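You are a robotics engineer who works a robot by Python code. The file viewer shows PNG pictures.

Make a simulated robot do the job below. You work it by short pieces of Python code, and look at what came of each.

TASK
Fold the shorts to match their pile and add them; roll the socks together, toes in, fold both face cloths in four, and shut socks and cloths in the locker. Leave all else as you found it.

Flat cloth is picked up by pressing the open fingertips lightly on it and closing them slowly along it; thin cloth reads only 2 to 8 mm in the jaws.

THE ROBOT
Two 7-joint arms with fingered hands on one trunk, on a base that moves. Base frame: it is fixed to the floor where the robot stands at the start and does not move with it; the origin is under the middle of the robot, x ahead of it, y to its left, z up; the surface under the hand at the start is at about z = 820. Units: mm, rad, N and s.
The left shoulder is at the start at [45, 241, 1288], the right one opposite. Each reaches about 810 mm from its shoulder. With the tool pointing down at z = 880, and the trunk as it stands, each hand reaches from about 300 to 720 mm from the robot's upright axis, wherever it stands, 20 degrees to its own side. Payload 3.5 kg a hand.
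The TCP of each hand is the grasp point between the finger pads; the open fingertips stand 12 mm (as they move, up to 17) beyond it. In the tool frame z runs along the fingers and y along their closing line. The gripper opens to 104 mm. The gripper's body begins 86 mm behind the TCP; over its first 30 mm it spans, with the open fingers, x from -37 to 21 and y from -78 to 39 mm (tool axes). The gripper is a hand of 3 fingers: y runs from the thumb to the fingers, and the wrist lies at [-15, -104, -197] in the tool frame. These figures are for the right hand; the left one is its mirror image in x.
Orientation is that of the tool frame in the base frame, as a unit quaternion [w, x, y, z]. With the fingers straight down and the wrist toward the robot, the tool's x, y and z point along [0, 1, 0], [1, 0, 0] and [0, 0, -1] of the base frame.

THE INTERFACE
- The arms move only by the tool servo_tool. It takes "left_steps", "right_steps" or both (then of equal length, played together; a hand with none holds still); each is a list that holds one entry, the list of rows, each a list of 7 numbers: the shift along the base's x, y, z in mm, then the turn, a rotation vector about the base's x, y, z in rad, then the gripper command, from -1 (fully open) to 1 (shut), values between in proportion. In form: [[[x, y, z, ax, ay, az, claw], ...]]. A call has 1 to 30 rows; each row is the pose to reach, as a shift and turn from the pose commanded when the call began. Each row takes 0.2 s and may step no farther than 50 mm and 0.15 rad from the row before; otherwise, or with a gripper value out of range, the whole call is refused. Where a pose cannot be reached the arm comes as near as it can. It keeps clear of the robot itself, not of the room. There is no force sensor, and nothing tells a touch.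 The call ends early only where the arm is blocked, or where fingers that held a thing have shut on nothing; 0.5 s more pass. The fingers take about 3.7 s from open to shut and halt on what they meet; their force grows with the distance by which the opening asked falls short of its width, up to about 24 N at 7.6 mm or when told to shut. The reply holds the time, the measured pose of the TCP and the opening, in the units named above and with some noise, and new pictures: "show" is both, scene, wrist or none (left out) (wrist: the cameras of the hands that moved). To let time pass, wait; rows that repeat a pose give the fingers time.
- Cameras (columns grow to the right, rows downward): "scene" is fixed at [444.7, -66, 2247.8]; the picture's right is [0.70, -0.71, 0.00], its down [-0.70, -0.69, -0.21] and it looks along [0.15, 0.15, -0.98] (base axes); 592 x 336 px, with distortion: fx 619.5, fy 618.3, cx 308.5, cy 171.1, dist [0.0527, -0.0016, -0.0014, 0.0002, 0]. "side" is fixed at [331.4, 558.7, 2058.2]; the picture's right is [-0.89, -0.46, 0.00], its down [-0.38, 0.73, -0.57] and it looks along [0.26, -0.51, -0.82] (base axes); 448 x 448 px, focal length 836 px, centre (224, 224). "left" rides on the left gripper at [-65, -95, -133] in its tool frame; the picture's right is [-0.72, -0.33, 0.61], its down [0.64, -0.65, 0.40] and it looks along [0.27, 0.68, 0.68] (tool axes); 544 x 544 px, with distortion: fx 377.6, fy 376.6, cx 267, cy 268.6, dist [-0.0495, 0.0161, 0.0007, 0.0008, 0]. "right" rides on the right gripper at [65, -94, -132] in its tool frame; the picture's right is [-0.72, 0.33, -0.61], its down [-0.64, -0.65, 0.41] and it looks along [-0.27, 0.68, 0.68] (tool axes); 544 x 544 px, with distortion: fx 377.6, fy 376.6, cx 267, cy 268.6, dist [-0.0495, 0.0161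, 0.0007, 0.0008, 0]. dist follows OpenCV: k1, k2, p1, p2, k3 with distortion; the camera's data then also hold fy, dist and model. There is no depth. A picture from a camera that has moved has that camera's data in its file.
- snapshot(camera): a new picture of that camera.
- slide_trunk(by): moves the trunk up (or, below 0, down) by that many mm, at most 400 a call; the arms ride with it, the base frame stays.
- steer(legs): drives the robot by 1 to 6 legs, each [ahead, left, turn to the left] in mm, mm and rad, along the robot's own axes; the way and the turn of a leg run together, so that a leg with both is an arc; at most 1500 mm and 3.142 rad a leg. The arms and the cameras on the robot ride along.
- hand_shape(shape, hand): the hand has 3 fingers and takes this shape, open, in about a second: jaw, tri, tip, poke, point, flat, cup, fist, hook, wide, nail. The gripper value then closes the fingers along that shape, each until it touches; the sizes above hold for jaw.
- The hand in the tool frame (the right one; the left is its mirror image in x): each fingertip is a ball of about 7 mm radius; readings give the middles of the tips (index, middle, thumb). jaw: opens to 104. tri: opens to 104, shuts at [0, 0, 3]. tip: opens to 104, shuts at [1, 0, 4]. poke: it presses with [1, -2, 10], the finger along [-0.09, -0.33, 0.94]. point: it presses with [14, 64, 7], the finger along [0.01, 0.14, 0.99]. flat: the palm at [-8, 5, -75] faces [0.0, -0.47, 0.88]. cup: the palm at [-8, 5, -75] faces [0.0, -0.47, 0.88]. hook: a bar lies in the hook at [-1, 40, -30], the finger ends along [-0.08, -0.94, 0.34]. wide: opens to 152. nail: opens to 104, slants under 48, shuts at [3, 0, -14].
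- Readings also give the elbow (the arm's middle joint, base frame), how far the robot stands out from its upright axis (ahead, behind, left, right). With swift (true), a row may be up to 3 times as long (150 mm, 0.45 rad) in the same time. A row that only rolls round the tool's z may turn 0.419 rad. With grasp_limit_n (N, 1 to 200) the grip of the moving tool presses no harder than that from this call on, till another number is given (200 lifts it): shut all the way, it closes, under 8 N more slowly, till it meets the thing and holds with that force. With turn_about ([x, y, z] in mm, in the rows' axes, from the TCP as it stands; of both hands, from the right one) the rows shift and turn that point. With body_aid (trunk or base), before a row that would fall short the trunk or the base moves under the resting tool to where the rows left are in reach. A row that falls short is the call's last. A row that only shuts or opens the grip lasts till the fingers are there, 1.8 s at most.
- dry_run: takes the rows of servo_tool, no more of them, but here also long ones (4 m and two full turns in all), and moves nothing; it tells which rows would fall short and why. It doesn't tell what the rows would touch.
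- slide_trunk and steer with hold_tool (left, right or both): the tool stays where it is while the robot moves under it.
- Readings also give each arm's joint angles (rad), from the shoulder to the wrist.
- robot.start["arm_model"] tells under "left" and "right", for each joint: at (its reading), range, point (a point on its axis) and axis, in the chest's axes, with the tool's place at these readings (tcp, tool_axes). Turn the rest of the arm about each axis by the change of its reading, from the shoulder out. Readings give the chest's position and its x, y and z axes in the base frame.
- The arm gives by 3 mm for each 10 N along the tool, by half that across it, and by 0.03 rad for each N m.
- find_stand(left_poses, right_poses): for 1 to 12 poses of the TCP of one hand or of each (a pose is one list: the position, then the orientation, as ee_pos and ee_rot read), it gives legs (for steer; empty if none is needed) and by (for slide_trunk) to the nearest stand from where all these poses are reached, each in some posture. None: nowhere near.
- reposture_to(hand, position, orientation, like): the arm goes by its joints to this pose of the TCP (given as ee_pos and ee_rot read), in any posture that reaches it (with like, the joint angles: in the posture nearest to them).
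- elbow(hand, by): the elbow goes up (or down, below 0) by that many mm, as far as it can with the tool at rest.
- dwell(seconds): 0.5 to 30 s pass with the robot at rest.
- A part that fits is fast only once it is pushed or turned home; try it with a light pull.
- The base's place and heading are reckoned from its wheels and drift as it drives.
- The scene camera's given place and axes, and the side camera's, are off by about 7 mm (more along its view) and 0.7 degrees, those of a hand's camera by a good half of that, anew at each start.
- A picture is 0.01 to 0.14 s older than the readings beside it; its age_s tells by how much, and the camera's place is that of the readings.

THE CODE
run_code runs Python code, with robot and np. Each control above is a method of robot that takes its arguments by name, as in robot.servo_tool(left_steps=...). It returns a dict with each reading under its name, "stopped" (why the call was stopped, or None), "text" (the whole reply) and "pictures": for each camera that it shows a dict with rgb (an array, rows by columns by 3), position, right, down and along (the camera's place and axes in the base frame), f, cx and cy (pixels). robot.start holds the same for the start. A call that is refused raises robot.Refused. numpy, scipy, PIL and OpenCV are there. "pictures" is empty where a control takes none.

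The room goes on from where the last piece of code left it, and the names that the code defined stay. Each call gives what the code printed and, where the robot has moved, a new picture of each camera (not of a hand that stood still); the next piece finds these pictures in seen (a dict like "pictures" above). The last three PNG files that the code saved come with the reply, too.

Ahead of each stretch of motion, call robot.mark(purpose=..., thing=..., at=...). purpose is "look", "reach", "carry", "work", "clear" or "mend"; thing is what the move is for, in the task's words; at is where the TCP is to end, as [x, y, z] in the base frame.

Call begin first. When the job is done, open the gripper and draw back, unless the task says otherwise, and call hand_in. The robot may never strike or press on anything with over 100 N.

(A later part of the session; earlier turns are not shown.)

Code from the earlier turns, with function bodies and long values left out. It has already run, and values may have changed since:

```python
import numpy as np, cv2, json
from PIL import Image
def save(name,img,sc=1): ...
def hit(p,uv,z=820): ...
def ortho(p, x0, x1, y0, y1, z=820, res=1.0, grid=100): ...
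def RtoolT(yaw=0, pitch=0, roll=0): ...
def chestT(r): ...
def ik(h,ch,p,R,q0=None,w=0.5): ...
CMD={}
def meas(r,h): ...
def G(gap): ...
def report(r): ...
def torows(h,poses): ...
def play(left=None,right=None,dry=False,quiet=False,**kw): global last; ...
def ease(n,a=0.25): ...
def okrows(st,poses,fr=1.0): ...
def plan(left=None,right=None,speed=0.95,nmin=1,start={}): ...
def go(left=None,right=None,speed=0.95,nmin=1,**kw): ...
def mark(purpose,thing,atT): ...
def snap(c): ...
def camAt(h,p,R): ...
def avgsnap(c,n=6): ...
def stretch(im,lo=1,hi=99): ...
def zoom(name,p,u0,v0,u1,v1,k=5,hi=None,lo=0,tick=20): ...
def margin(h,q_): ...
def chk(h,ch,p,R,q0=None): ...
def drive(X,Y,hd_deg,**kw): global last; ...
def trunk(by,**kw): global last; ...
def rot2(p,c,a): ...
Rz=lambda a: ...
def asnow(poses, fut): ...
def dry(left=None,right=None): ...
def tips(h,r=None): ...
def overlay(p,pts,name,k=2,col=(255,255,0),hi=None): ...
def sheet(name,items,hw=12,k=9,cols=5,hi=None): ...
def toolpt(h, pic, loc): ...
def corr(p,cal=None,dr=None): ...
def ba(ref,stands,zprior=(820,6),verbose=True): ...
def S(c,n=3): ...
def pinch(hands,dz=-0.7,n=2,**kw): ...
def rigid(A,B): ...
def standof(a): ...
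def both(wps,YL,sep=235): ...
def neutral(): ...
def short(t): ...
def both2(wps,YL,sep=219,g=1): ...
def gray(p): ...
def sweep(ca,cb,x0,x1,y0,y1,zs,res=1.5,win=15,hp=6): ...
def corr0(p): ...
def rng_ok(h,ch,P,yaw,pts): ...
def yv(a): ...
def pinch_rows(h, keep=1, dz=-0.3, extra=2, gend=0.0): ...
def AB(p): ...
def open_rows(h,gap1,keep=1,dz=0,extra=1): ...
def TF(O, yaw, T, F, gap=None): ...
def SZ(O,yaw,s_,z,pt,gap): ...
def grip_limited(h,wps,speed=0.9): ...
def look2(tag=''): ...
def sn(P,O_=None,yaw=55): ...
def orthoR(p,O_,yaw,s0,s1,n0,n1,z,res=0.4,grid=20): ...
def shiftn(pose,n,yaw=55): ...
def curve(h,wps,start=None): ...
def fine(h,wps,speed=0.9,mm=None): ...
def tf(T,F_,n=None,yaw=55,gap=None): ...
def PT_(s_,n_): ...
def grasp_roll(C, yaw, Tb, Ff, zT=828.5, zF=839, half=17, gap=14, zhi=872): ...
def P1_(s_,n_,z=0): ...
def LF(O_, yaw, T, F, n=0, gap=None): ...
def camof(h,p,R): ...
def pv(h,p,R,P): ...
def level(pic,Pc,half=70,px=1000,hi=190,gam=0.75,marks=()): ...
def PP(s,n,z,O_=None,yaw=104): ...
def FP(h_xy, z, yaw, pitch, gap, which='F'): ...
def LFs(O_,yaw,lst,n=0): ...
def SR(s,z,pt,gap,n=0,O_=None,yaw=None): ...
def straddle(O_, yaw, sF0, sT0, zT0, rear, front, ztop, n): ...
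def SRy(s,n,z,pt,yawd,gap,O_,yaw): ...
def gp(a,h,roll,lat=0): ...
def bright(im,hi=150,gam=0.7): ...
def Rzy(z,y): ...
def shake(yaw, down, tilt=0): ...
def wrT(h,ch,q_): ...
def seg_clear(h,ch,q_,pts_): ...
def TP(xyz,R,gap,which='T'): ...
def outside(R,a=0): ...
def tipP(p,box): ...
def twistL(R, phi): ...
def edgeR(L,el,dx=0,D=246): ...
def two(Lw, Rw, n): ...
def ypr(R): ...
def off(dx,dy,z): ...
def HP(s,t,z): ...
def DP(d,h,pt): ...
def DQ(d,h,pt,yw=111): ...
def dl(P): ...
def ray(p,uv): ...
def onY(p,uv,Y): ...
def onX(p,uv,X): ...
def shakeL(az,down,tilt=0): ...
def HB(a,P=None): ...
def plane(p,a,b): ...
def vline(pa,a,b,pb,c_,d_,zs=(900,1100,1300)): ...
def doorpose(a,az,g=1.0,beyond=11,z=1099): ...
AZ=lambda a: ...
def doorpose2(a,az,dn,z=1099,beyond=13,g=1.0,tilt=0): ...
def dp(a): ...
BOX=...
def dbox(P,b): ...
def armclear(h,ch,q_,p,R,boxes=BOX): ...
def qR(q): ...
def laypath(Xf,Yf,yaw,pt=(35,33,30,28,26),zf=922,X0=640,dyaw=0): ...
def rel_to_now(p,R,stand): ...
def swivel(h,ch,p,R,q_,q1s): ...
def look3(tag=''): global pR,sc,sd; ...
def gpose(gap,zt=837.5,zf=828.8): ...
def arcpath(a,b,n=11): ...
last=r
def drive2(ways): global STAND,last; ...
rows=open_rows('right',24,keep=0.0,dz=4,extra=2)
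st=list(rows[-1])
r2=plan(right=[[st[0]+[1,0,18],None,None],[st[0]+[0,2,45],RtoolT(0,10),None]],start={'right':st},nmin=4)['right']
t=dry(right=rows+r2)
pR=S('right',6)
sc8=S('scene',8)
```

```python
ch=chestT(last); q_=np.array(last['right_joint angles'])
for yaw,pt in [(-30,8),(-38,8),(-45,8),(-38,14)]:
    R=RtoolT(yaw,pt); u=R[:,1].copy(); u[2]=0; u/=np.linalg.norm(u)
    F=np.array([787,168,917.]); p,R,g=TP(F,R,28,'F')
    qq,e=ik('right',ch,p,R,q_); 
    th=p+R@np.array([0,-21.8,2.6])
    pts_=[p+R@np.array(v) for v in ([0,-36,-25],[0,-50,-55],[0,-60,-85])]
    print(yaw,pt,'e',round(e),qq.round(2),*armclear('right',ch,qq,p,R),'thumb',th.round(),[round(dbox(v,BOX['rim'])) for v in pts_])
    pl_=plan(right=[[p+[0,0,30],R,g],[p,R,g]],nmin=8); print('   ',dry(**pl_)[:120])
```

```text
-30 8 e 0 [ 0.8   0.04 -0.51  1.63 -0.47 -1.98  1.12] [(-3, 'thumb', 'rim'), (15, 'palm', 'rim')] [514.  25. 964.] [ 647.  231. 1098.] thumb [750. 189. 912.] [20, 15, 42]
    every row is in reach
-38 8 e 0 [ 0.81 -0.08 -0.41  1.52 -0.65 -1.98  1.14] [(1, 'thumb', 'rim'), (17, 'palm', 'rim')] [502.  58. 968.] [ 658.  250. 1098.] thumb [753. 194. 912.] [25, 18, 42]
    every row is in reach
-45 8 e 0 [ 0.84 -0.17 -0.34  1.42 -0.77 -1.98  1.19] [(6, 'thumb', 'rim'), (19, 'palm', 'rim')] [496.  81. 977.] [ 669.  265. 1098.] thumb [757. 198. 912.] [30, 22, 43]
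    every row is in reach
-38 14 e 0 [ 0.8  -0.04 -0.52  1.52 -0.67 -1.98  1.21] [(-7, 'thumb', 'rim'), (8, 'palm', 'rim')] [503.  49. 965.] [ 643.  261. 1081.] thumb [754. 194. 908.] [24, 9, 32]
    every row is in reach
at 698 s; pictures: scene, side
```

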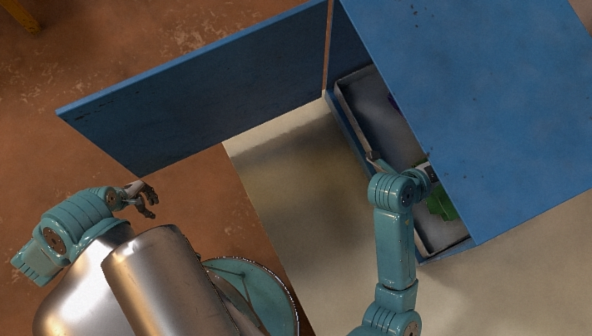

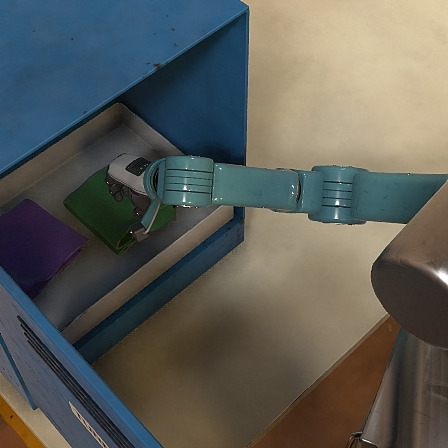

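```python
Rm=RtoolT(-42,12,-4); u=np.array([np.cos(np.radians(-42)),np.sin(np.radians(-42)),0])
a1=TP([762,190,909.5],Rm,20)
print('fingers',(a1[0]+Rm@np.array([6,17,4.5])).round(1),(a1[0]+Rm@np.array([-11,17,4])).round(1))
mark('mend','green face cloth',a1[0])
rows=fine('right',[[a1[0]+[8,8,42],RtoolT(-30,11,-2),G(20)],[a1[0]+[0,0,18],Rm,G(20)]],mm=16); t=dry(right=rows+[a1]); assert 'short' not in t,t
play(right=rows); print(tips('right').round(1)); print(armclear('right',chestT(last),np.array(last['right_joint angles']),*meas(last,'right')))
pR=S('right',4); Image.fromarray(bright(pR['rgb'],110)).resize((1088,1088),Image.BICUBIC).save('a.png')
save('b.png',bright(ortho(pR,700,860,100,280,905,0.2,20),110)); zoom('c.png',S('side',4),100,130,260,290,6,110)
```

```text
fingers [791.6 171.3 914.5] [780.  158.9 916.1]
L [150.4 527.3 500.6] ypr [ 69.8 -29.  -20.5] err [ 0.4  0.  -0.1] gap 33.1 q [-0.45  0.3   0.2   1.2   0.99 -0.5   0.21] elb [-28. 417. 933.]
R [774.5 178.9 933.6] ypr [-42.2  11.9  -3.9] err [-0.1  0.  -0.1] gap 20.7 q [ 0.88 -0.15 -0.39  1.4  -0.8  -2.01  1.12] elb [504.  81. 984.]
t 700.1 base [165.362 137.725   0.408] chest [ 212.7  156.  1189.3]
[[790.7 170.8 932.3]
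 [779.8 158.7 935.5]
 [762.6 189.4 926.9]]
([(15, 'thumb', 'rim'), (31, 'palm', 'rim')], array([505.,  81., 984.]), array([ 668.,  273., 1106.]))
at 700 s; pictures: scene, right, side, a.png, b.png, c.png
```

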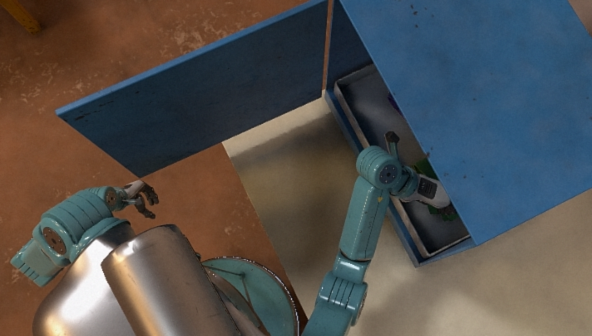

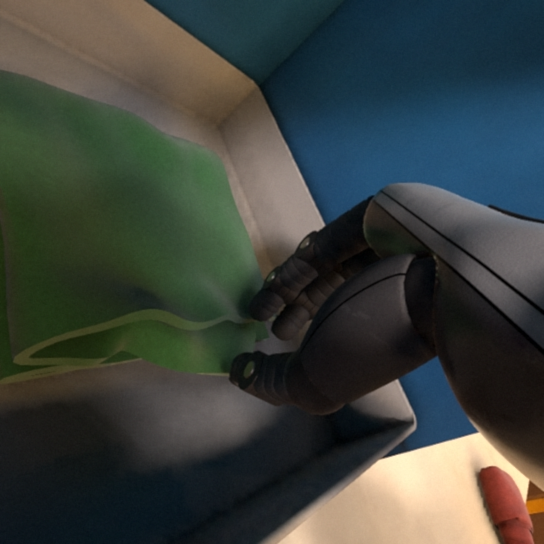

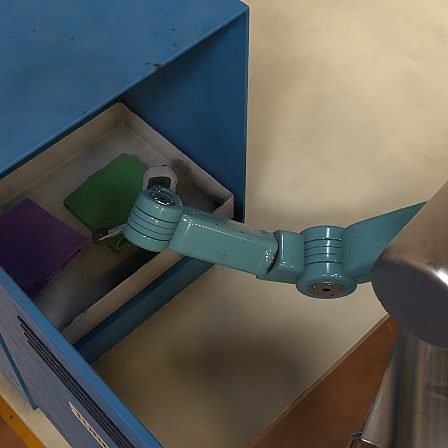

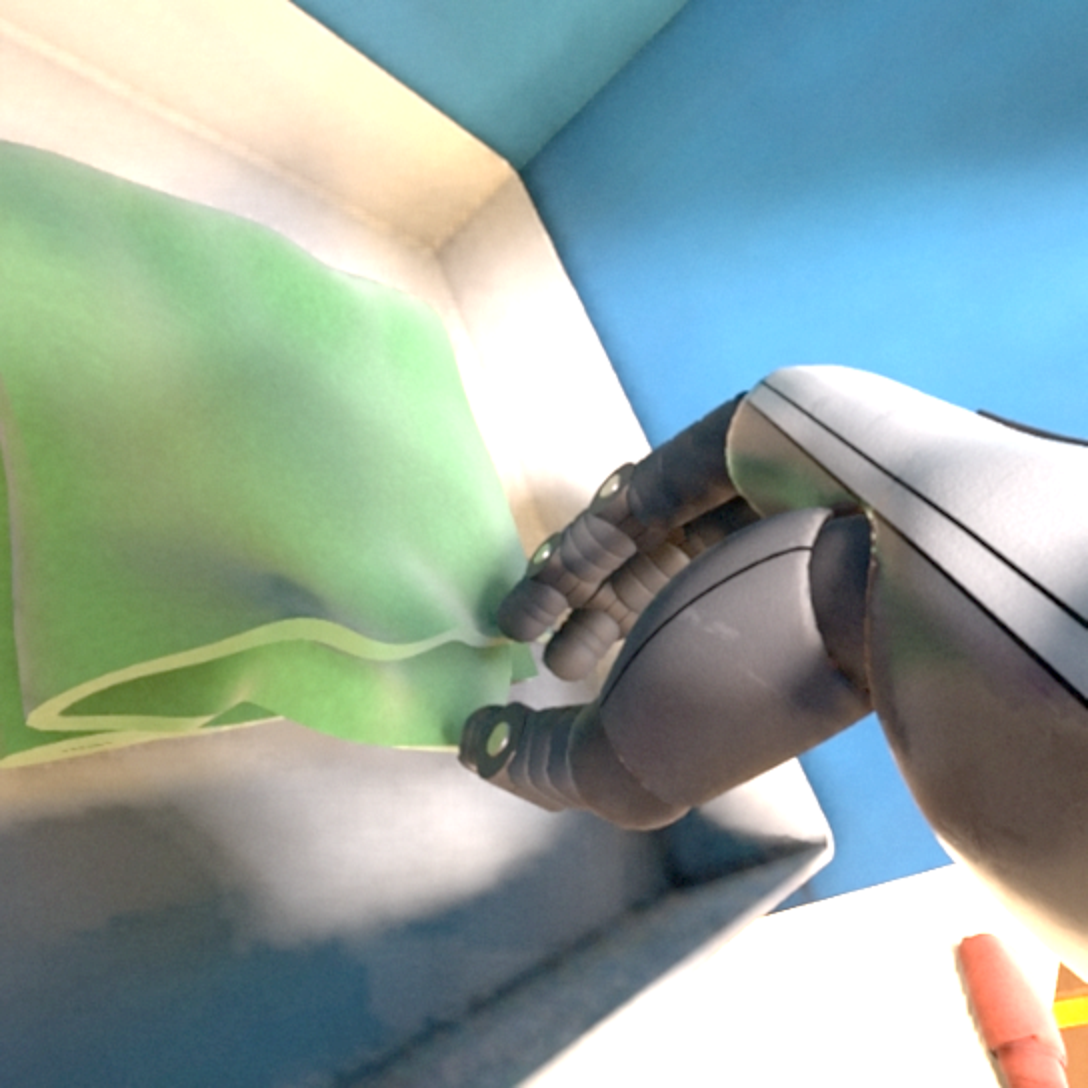

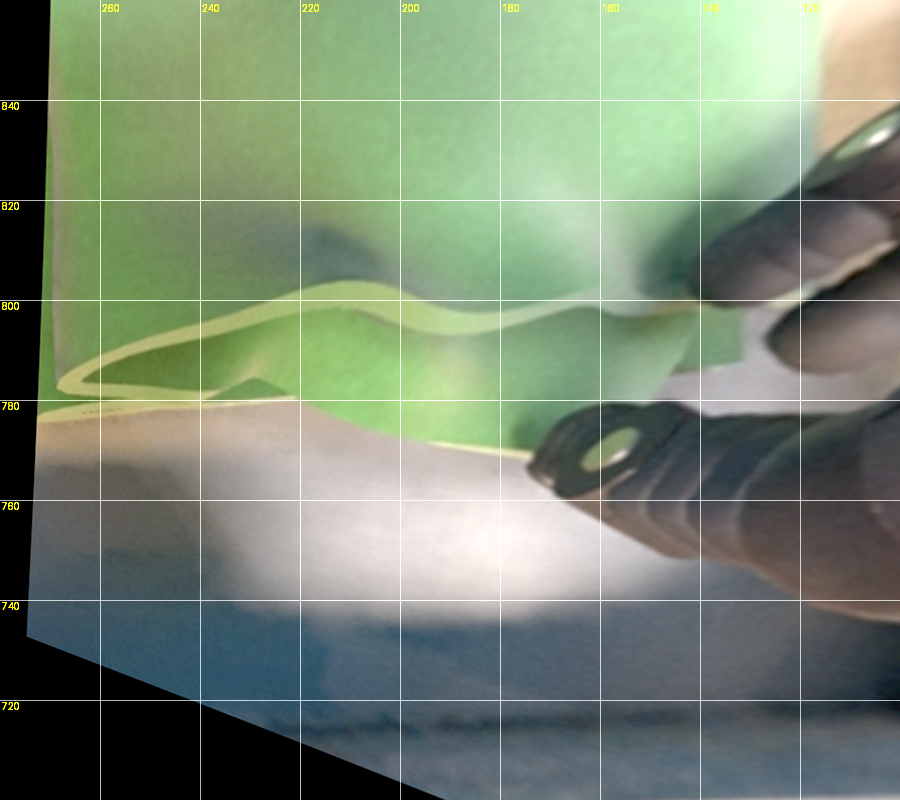

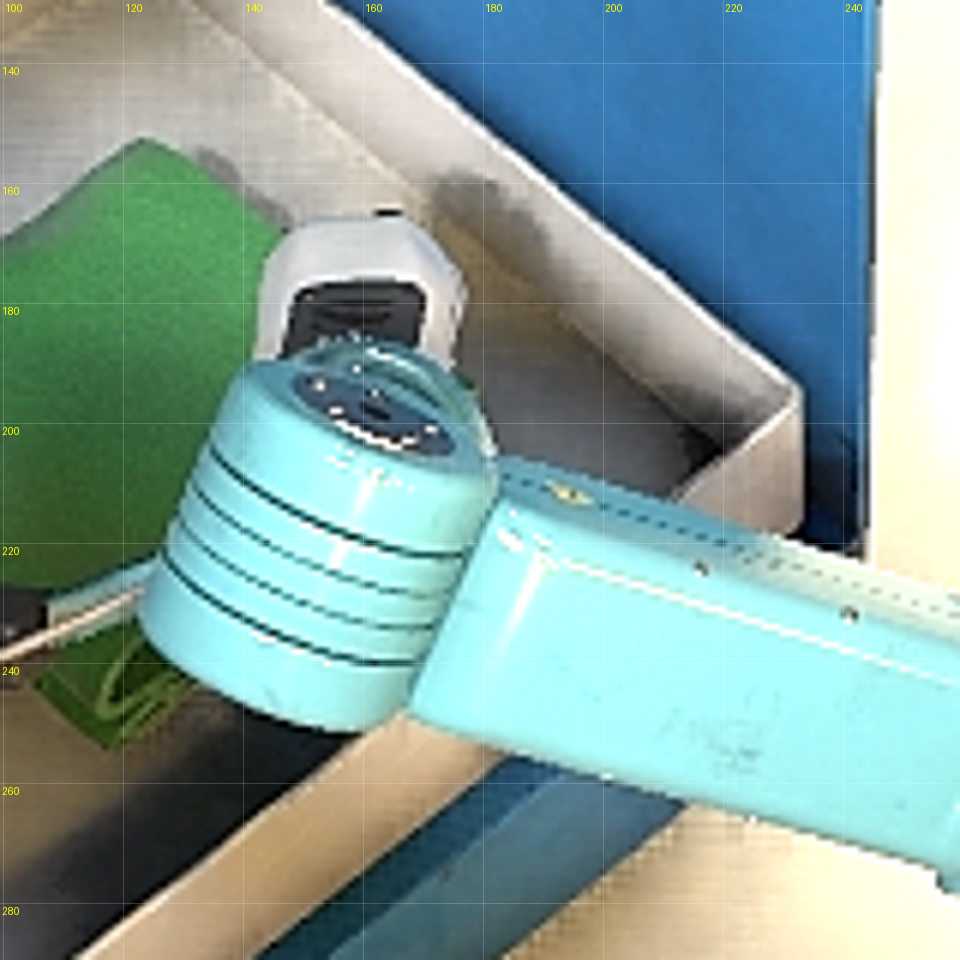

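```python
a1=TP([760,191,909],Rm,20)
rows=fine('right',[list(a1)],mm=7)
play(right=rows); print(tips('right').round(1))
rows=pinch_rows('right',keep=0.4,dz=-1.2,extra=3)
play(right=rows); print(tips('right').round(1))
p0,R0,g0=CMD['right']
rows=[(p0+d,R0,1.0) for d in ([0,-1,3],[1,-3,6],[2,-6,8],[3,-9,9])]
play(right=rows)
pR=S('right',4); Image.fromarray(bright(pR['rgb'],100)).resize((1088,1088),Image.BICUBIC).save('a.png')
save('b.png',bright(ortho(pR,700,860,100,280,908,0.2,20),100))
```

```text
L [150.4 527.3 500.7] ypr [ 69.8 -29.  -20.5] err [0.4 0.  0. ] gap 33.1 q [-0.45  0.3   0.2   1.2   0.99 -0.5   0.21] elb [-28. 417. 933.]
R [772.5 179.9 915.9] ypr [-42.2  12.1  -3.8] err [-0.2  0.1  0.7] gap 20.7 q [ 0.86 -0.11 -0.45  1.38 -0.73 -2.01  1.19] elb [506.  70. 979.]
t 701.1 base [165.362 137.725   0.408] chest [ 212.6  155.9 1189.6]
[[788.7 171.8 914.7]
 [777.8 159.8 917.8]
 [760.5 190.5 909.1]]
L [150.4 527.3 500.8] ypr [ 69.8 -29.  -20.5] err [0.4 0.  0.1] gap 33.1 q [-0.45  0.3   0.2   1.2   0.99 -0.5   0.21] elb [-28. 417. 933.]
R [775.1 177.2 914.7] ypr [-42.2  12.   -3.8] err [-0.2 -0.3  0.7] gap 0.0 q [ 0.86 -0.1  -0.44  1.38 -0.72 -2.    1.19] elb [508.  69. 979.]
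t 704.0 base [165.362 137.725   0.408] chest [ 212.6  155.7 1189.6]
[[782.2 177.9 911.2]
 [769.  167.3 912. ]
 [774.3 176.9 911.5]]
L [150.4 527.3 500.8] ypr [ 69.8 -29.  -20.5] err [0.4 0.  0.1] gap 33.1 q [-0.45  0.3   0.2   1.2   0.99 -0.5   0.21] elb [-28. 417. 933.]
R [778.3 168.5 923.2] ypr [-42.1  12.   -3.8] err [0.  0.1 0.2] gap 0.0 q [ 0.86 -0.09 -0.43  1.41 -0.72 -2.02  1.16] elb [511.  65. 980.]
t 705.8 base [165.362 137.725   0.408] chest [ 212.7  155.9 1189.6]
at 708 s; pictures: scene, right, side, a.png, b.png
```

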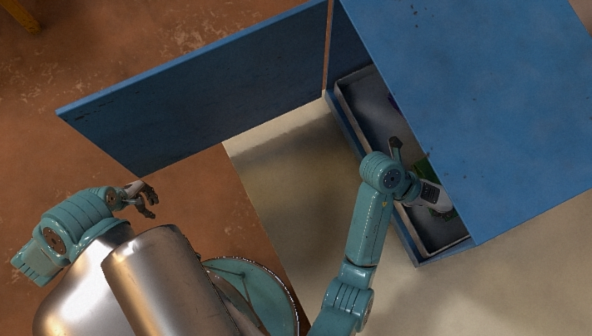

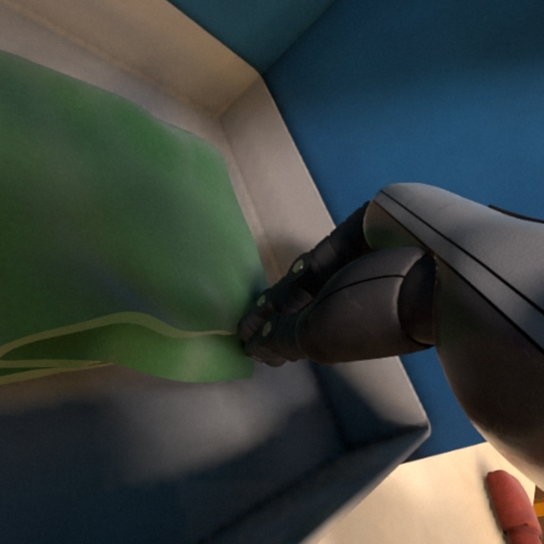

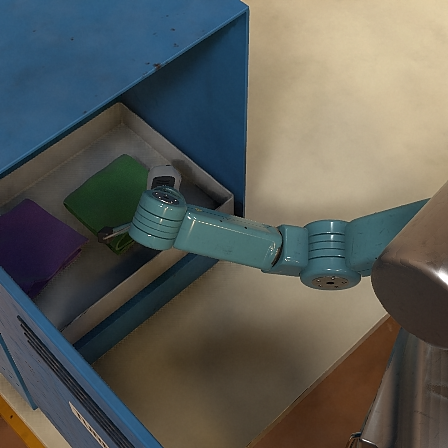

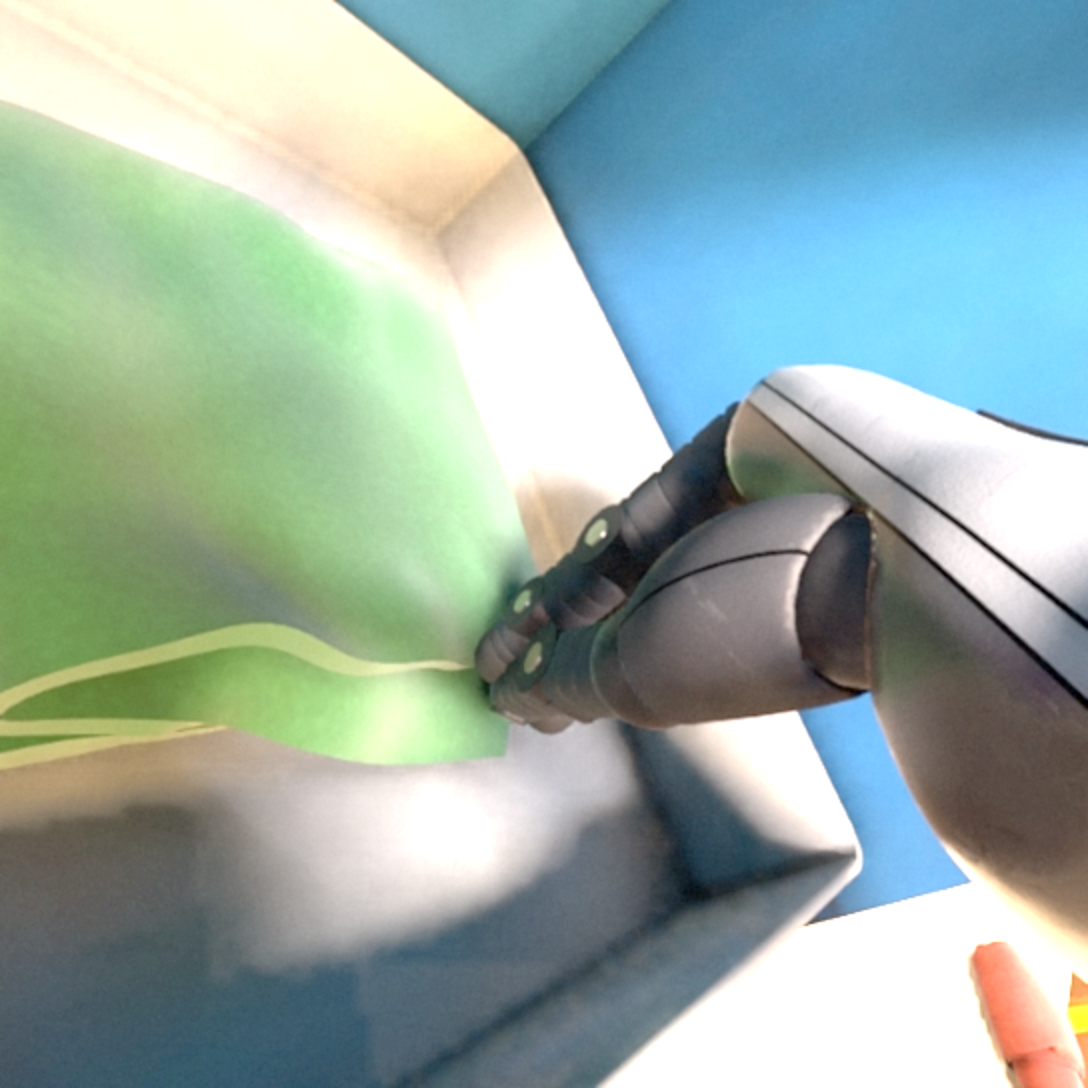

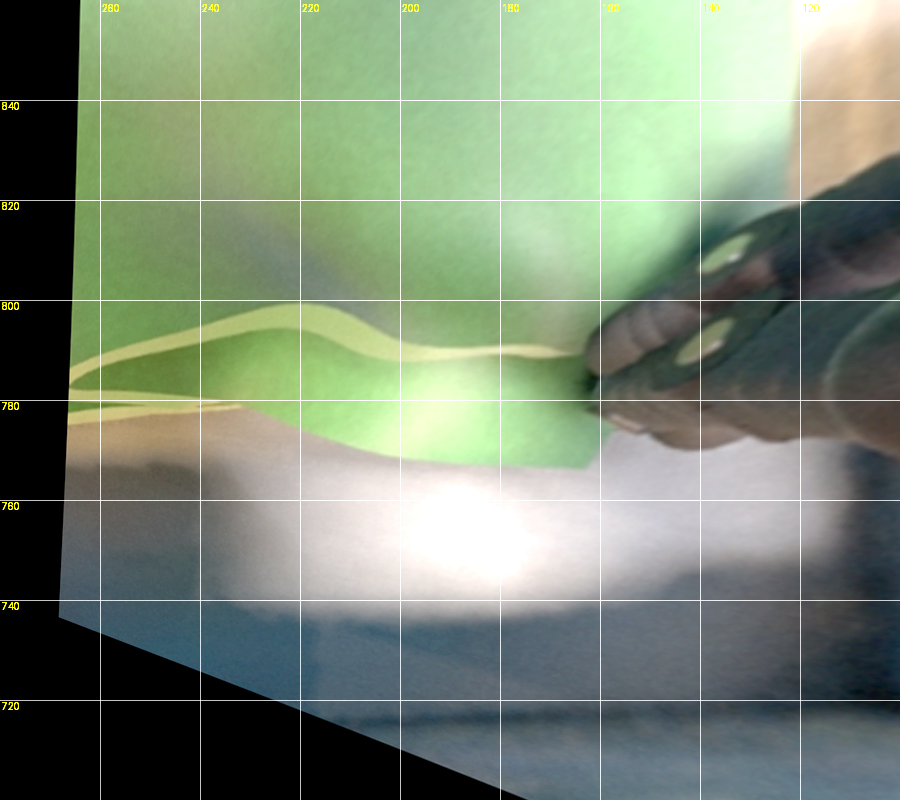

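```python
p0,R0,g0=CMD['right']
rows=fine('right',[[p0+[0,8,20],RtoolT(-36,13,-3),G(14)],[p0+[2,32,36],RtoolT(-26,15,0),G(20)]],mm=14); t=dry(right=rows); assert 'short' not in t,t
play(right=rows)
pR=S('right',6); Image.fromarray(bright(pR['rgb'],100)).resize((1088,1088),Image.BICUBIC).save('a.png')
save('b.png',bright(ortho(pR,730,890,100,290,908,0.2,20),100)); zoom('c.png',S('scene',8),415,175,470,235,16,110)
```

```text
L [150.4 527.3 500.8] ypr [ 69.8 -29.  -20.5] err [0.4 0.  0.1] gap 33.1 q [-0.45  0.3   0.2   1.21  0.99 -0.5   0.21] elb [-28. 417. 933.]
R [780.1 200.6 959.4] ypr [-25.9  14.8  -0.3] err [-0.2  0.2  0.4] gap 17.2 q [ 0.87 -0.01 -0.54  1.61 -0.58 -1.94  1.03] elb [520.  47. 977.]
t 712.2 base [165.362 137.725   0.408] chest [ 212.9  156.  1189. ]
at 712 s; pictures: scene, right, side, a.png, b.png, c.png
```

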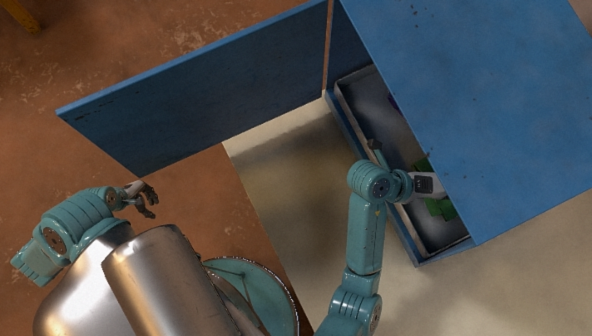

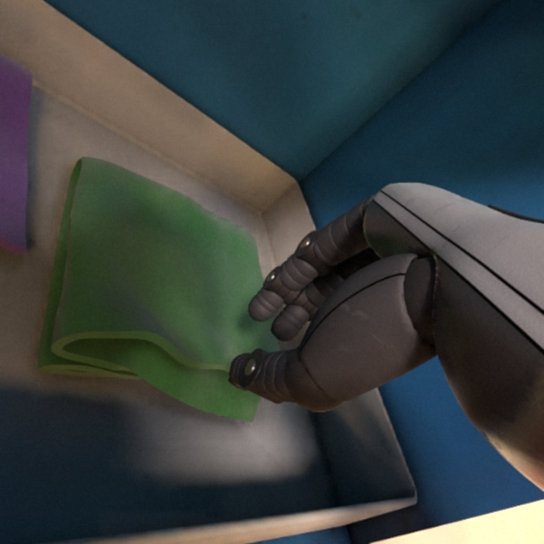

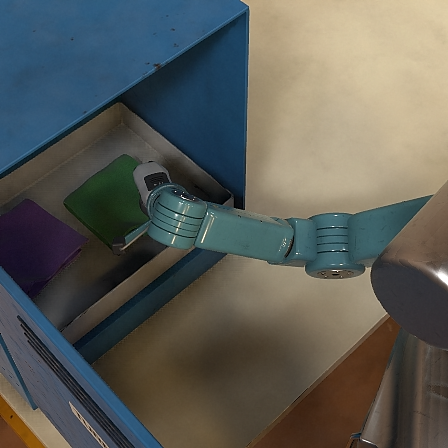

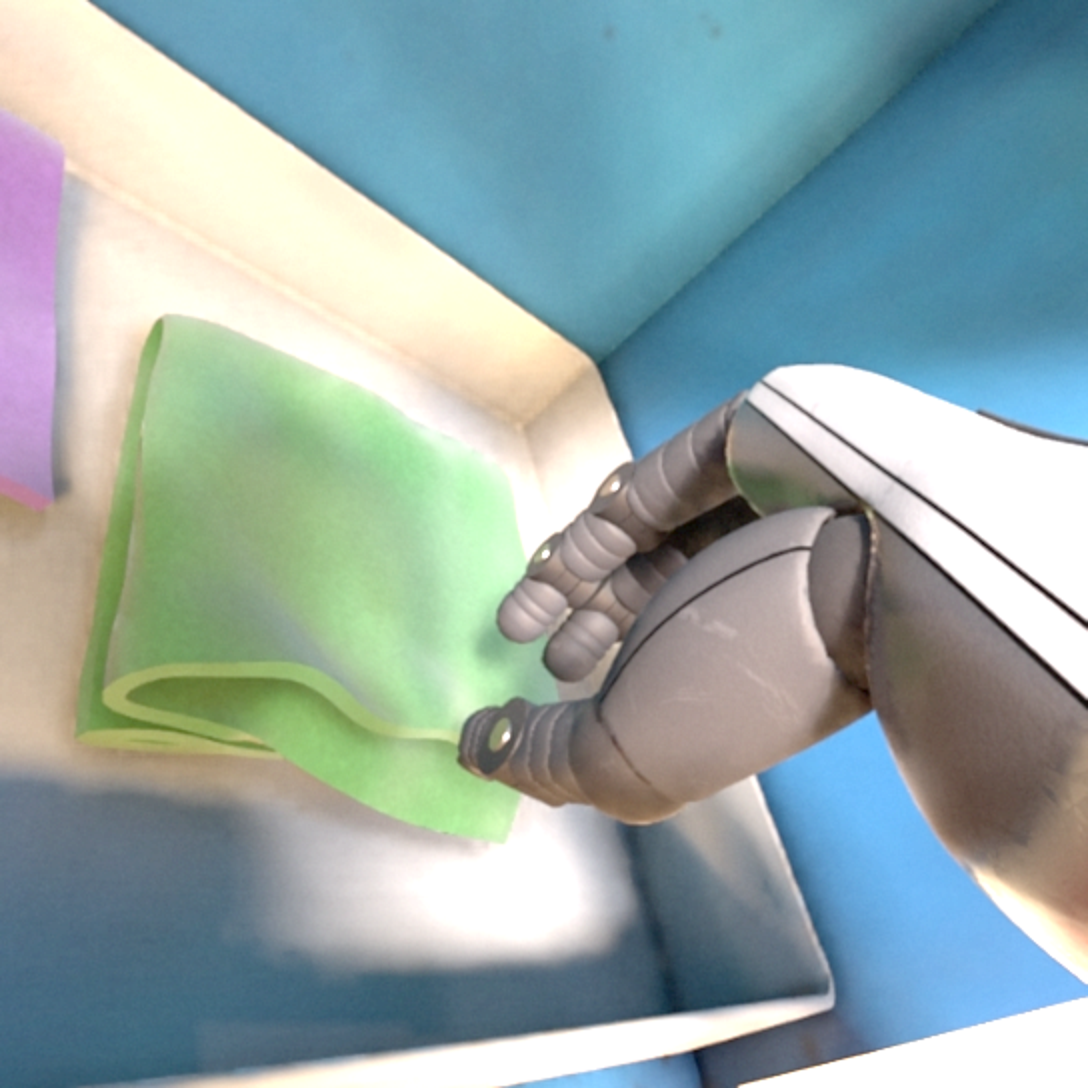

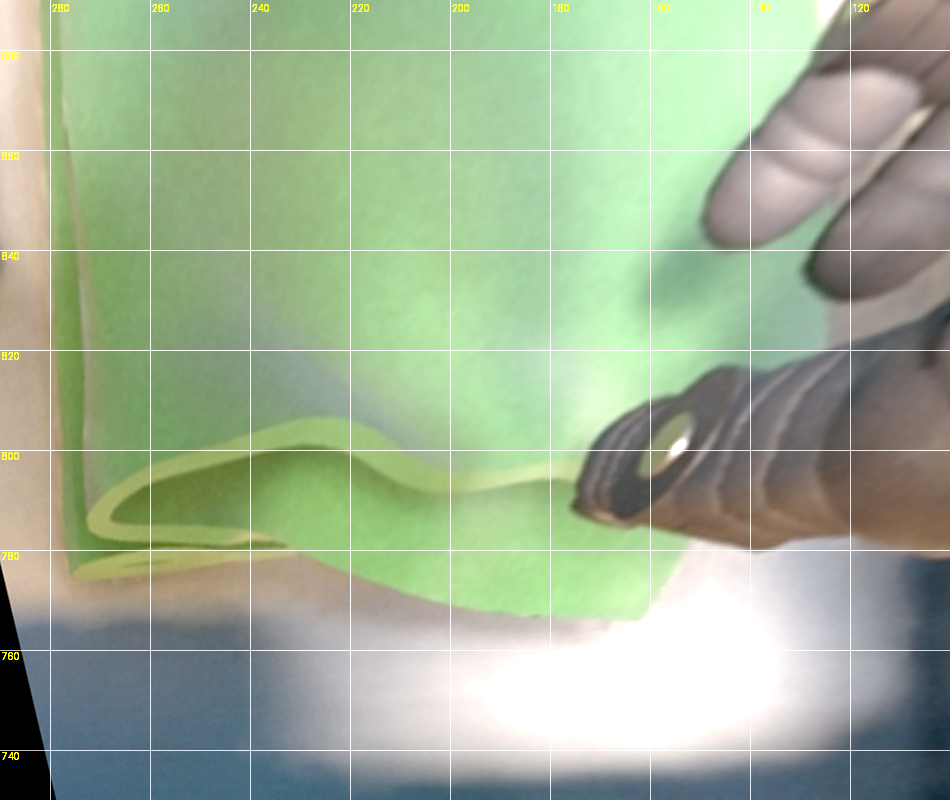

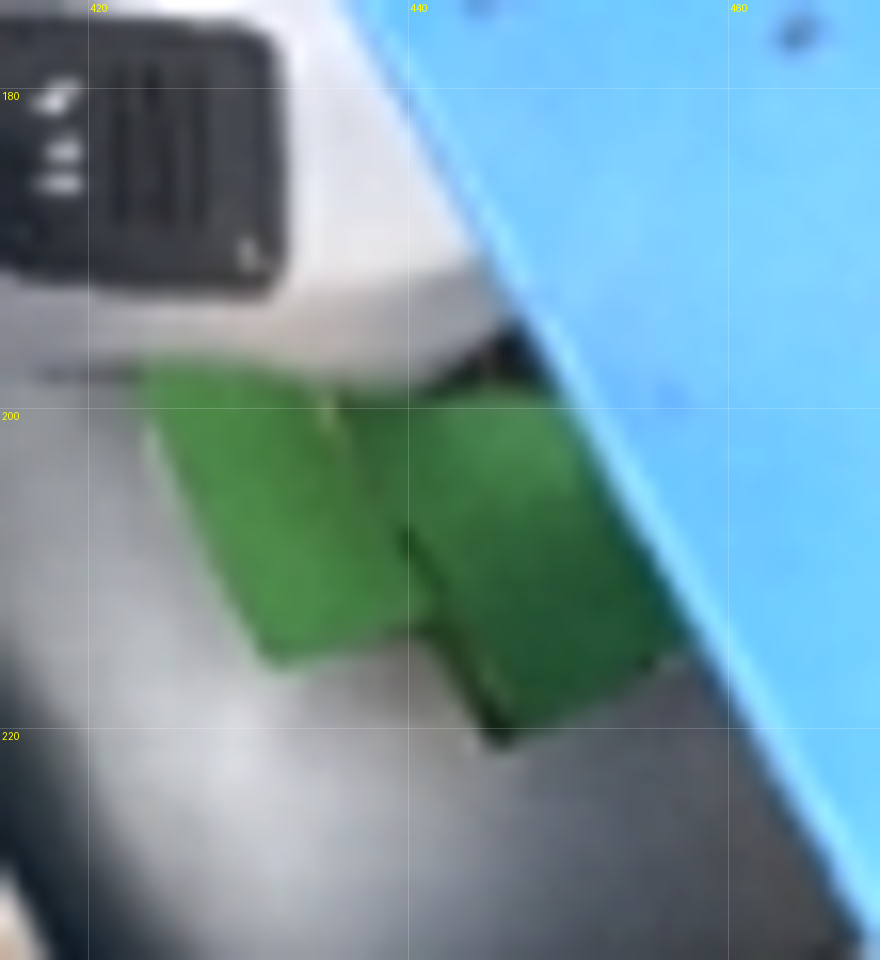

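```python
ch=chestT(last); q_=np.array(last['right_joint angles'])
for yaw,pt in [(56,0),(56,15),(-124,0),(-124,15)]:
    p=np.array([510,-405,850.]); R=RtoolT(yaw,pt)
    for seed in ([0.5,1.2,-0.5,1.5,1.5,-0.8,-0.5],[0.3,1.0,0.3,1.5,-0.5,-0.8,1.5]):
        qq,e=ik('right',ch,p,R,seed); print(yaw,pt,round(e),round(margin('right',qq),2),qq.round(2),*wrT('right',ch,qq))
g=G(70)
for end,yaw in [([500,-410,985],56)]:
    pl_=plan(right=[[[765,215,1005],RtoolT(-15,18),G(24)],[[660,170,1030],RtoolT(10,16),G(36)],[[560,-100,1020],RtoolT(36,8),G(55)],[end,RtoolT(yaw,0),g]],nmin=10)
    print(len(pl_['right']),dry(**pl_))
qq=q_.copy()
for p,R,g_ in pl_['right']:
    qq,e=ik('right',ch,p,R,qq); print(p.round(),round(e),qq.round(2),*armclear('right',ch,qq,p,R))
```

```text
56 0 0 0.28 [ 1.74  2.29 -2.05  1.38  2.36 -1.16 -1.8 ] [ 260. -352. 1168.] [ 464. -500. 1047.]
56 0 0 0.62 [ 0.32  1.94 -1.82  1.38  0.62  1.1   0.46] [ 422. -333. 1268.] [ 464. -500. 1047.]
56 15 0 0.29 [-0.73  0.71  1.28  1.1   1.91 -1.72 -1.76] [ 269. -318. 1044.] [ 438. -539. 1014.]
56 15 0 0.03 [-1.12  0.83  1.02  1.1  -0.71  1.45  1.19] [ 264. -345. 1116.] [ 438. -539. 1013.]
-124 0 0 0.18 [ 0.33  2.03 -1.29  1.97  1.33 -1.03  2.82] [ 427. -321. 1295.] [ 556. -310. 1047.]
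-124 0 0 0.03 [ 0.18  0.25  1.21  1.97 -0.64 -1.98  1.02] [ 387. -141.  901.] [ 556. -310. 1047.]
-124 15 0 0.06 [ 0.28  1.87 -1.14  1.94  1.23 -1.43  2.94] [ 447. -327. 1252.] [ 582. -271. 1014.]
-124 15 0 0.03 [ 0.05  0.25  0.99  1.94 -0.77 -1.98  1.21] [ 357. -151.  900.] [ 582. -271. 1013.]
25 right hand would fall short: row 9, 10, 11, 12, 13, 14, 15, 16, 17, 18, 19, 20, 21, 22, 23, 24, 25 (row 9: joint 4, 6 at its end (1 is at the shoulder); short by 21.0 mm and 0.052 rad; another posture of the ar
[779. 205. 970.] 0 [ 0.88 -0.01 -0.55  1.64 -0.57 -1.94  1.  ] [(41, 'thumb', 'rim'), (59, 'palm', 'rim')] [521.  47. 979.] [ 632.  253. 1132.]
[776. 210. 984.] 0 [ 0.89 -0.01 -0.56  1.68 -0.55 -1.95  0.95] [(53, 'thumb', 'rim'), (71, 'palm', 'rim')] [524.  47. 982.] [ 625.  252. 1144.]
[770. 214. 999.] 0 [ 0.9   0.   -0.57  1.74 -0.53 -1.96  0.9 ] [(67, 'thumb', 'rim'), (85, 'palm', 'rim')] [527.  45. 983.] [ 614.  247. 1156.]
[ 760.  214. 1009.] 0 [ 0.88  0.02 -0.57  1.82 -0.5  -1.96  0.84] [(76, 'thumb', 'rim'), (94, 'palm', 'rim')] [527.  38. 980.] [ 601.  235. 1164.]
[ 739.  209. 1017.] 0 [ 0.83  0.02 -0.54  1.96 -0.49 -1.98  0.72] [(87, 'palm', 'Rwall'), (87, 'thumb', 'rim')] [516.  36. 969.] [ 580.  215. 1174.]
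[ 708.  198. 1024.] 0 [ 0.72 -0.06 -0.46  2.14 -0.54 -1.98  0.5 ] [(69, 'up', 'table'), (78, 'palm', 'Rwall')] [486.  45. 950.] [ 551.  186. 1183.]
[ 675.  181. 1029.] 0 [ 0.62 -0.15 -0.38  2.32 -0.57 -1.98  0.27] [(54, 'up', 'table'), (66, 'fore', 'table')] [451.  58. 935.] [ 522.  150. 1189.]
[ 653.  162. 1030.] 0 [ 0.54 -0.24 -0.3   2.46 -0.57 -1.98  0.05] [(48, 'up', 'table'), (60, 'fore', 'table')] [421.  72. 929.] [ 505.  117. 1192.]
[ 635.  136. 1029.] 22 [ 0.54 -0.37 -0.17  2.48 -0.59 -1.98 -0.18] [(62, 'up', 'table'), (74, 'fore', 'table')] [405. 101. 940.] [ 511.  101. 1199.]
[ 618.  102. 1029.] 53 [ 0.55 -0.37 -0.04  2.48 -0.5  -1.98 -0.3 ] [(61, 'up', 'table'), (73, 'fore', 'table')] [408.  99. 940.] [ 528.   79. 1192.]
[ 604.   62. 1027.] 83 [ 0.56 -0.37  0.17  2.48 -0.35 -1.98 -0.46] [(60, 'up', 'table'), (72, 'fore', 'table')] [415.  96. 940.] [ 549.   40. 1179.]
[ 591.   18. 1026.] 109 [ 0.58 -0.37  0.47  2.48 -0.16 -1.98 -0.67] [(58, 'up', 'table'), (70, 'fore', 'table')] [422.  90. 939.] [ 564.  -16. 1155.]
[ 579.  -26. 1024.] 76 [ 0.28  0.68  0.65  2.48  1.19 -1.98  0.24] [(86, 'up', 'table'), (98, 'fore', 'table')] [ 455. -221.  967.] [ 552. -141. 1217.]
[ 568.  -69. 1022.] 59 [ 0.09  0.63  0.98  2.48  1.37 -1.98  0.04] [(76, 'up', 'table'), (88, 'fore', 'table')] [ 408. -235.  955.] [ 524. -197. 1208.]
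[ 558. -109. 1019.] 37 [-0.05  0.59  1.2   2.48  1.5  -1.98 -0.1 ] [(85, 'up', 'table'), (97, 'fore', 'table')] [ 370. -245.  953.] [ 495. -231. 1203.]
[ 548. -148. 1017.] 14 [-0.16  0.55  1.36  2.48  1.58 -1.98 -0.21] [(102, 'up', 'table'), (114, 'fore', 'table')] [ 338. -251.  954.] [ 470. -253. 1201.]
[ 539. -186. 1013.] 0 [-0.26  0.54  1.47  2.43  1.64 -1.98 -0.34] [(122, 'up', 'table'), (134, 'fore', 'table')] [ 312. -258.  960.] [ 456. -279. 1199.]
[ 530. -225. 1010.] 0 [-0.36  0.55  1.55  2.29  1.68 -1.98 -0.51] [(145, 'up', 'table'), (157, 'fore', 'table')] [ 294. -270.  973.] [ 454. -319. 1198.]
[ 522. -265. 1005.] 0 [-0.45  0.57  1.6   2.15  1.71 -1.98 -0.67] [(167, 'up', 'table'), (179, 'fore', 'table')] [ 278. -283.  990.] [ 452. -359. 1195.]
[ 516. -301. 1001.] 0 [-0.54  0.6   1.64  2.    1.73 -1.98 -0.83] [(186, 'up', 'table'), (198, 'fore', 'table')] [ 268. -294. 1007.] [ 452. -396. 1193.]
[ 510. -332.  996.] 0 [-0.61  0.63  1.66  1.87  1.73 -1.98 -0.96] [(202, 'up', 'table'), (209, 'thumb', 'table')] [ 263. -304. 1023.] [ 452. -427. 1190.]
[ 506. -358.  993.] 0 [-0.67  0.67  1.67  1.75  1.73 -1.98 -1.08] [(206, 'thumb', 'table'), (215, 'up', 'table')] [ 261. -313. 1038.] [ 452. -454. 1187.]
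[ 503. -380.  989.] 0 [-0.73  0.7   1.67  1.64  1.73 -1.98 -1.18] [(203, 'thumb', 'table'), (216, 'palm', 'table')] [ 262. -321. 1051.] [ 453. -476. 1185.]
[ 501. -398.  987.] 0 [-0.76  0.73  1.68  1.56  1.73 -1.98 -1.26] [(201, 'thumb', 'table'), (214, 'palm', 'table')] [ 264. -326. 1062.] [ 453. -493. 1184.]
[ 500. -410.  985.] 0 [-0.79  0.75  1.68  1.49  1.73 -1.98 -1.32] [(199, 'thumb', 'table'), (212, 'palm', 'table')] [ 267. -330. 1070.] [ 454. -505. 1182.]
at 712 s; pictures: scene, side
```

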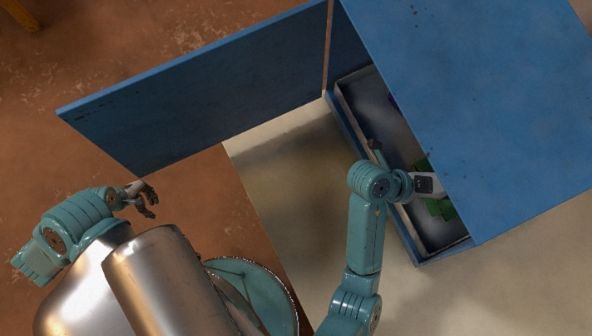

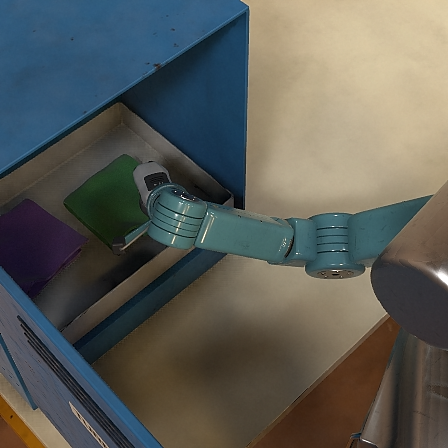

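```python
mark('reach','socks',[510,-410,850])
rows=fine('right',[[[772,212,1000],RtoolT(-8,16),G(30)]],mm=20); t=dry(right=rows); assert 'short' not in t,t
play(right=rows,quiet=True)
sdF=S('side',6)
drive2([(20,128,22),(-70,-230,0)])
pR=S('right',4); Image.fromarray(bright(pR['rgb'],200)).resize((1088,1088),Image.BICUBIC).save('a.png')
sdF=S('side',6); zoom('b.png',sdF,0,90,250,340,4.4,110)
```

```text
L [ 78.2 151.2 500.9] ypr [ 46.9 -29.  -20.4] err [0. 0. 0.] gap 33.1 q [-0.45  0.3   0.2   1.21  0.99 -0.5   0.21] elb [-129.  120.  933.]
R [ 526.6 -382.6 1000.5] ypr [-31.2  16.   -0.3] err [0. 0. 0.] gap 27.3 q [ 0.87  0.05 -0.52  1.82 -0.41 -1.89  0.78] elb [ 231. -455.  977.]
t 716.8 base [ -57.473 -213.09     0.008] chest [  -9.8 -215.1 1189. ]
at 717 s; pictures: scene, right, left, side, a.png, b.png
```

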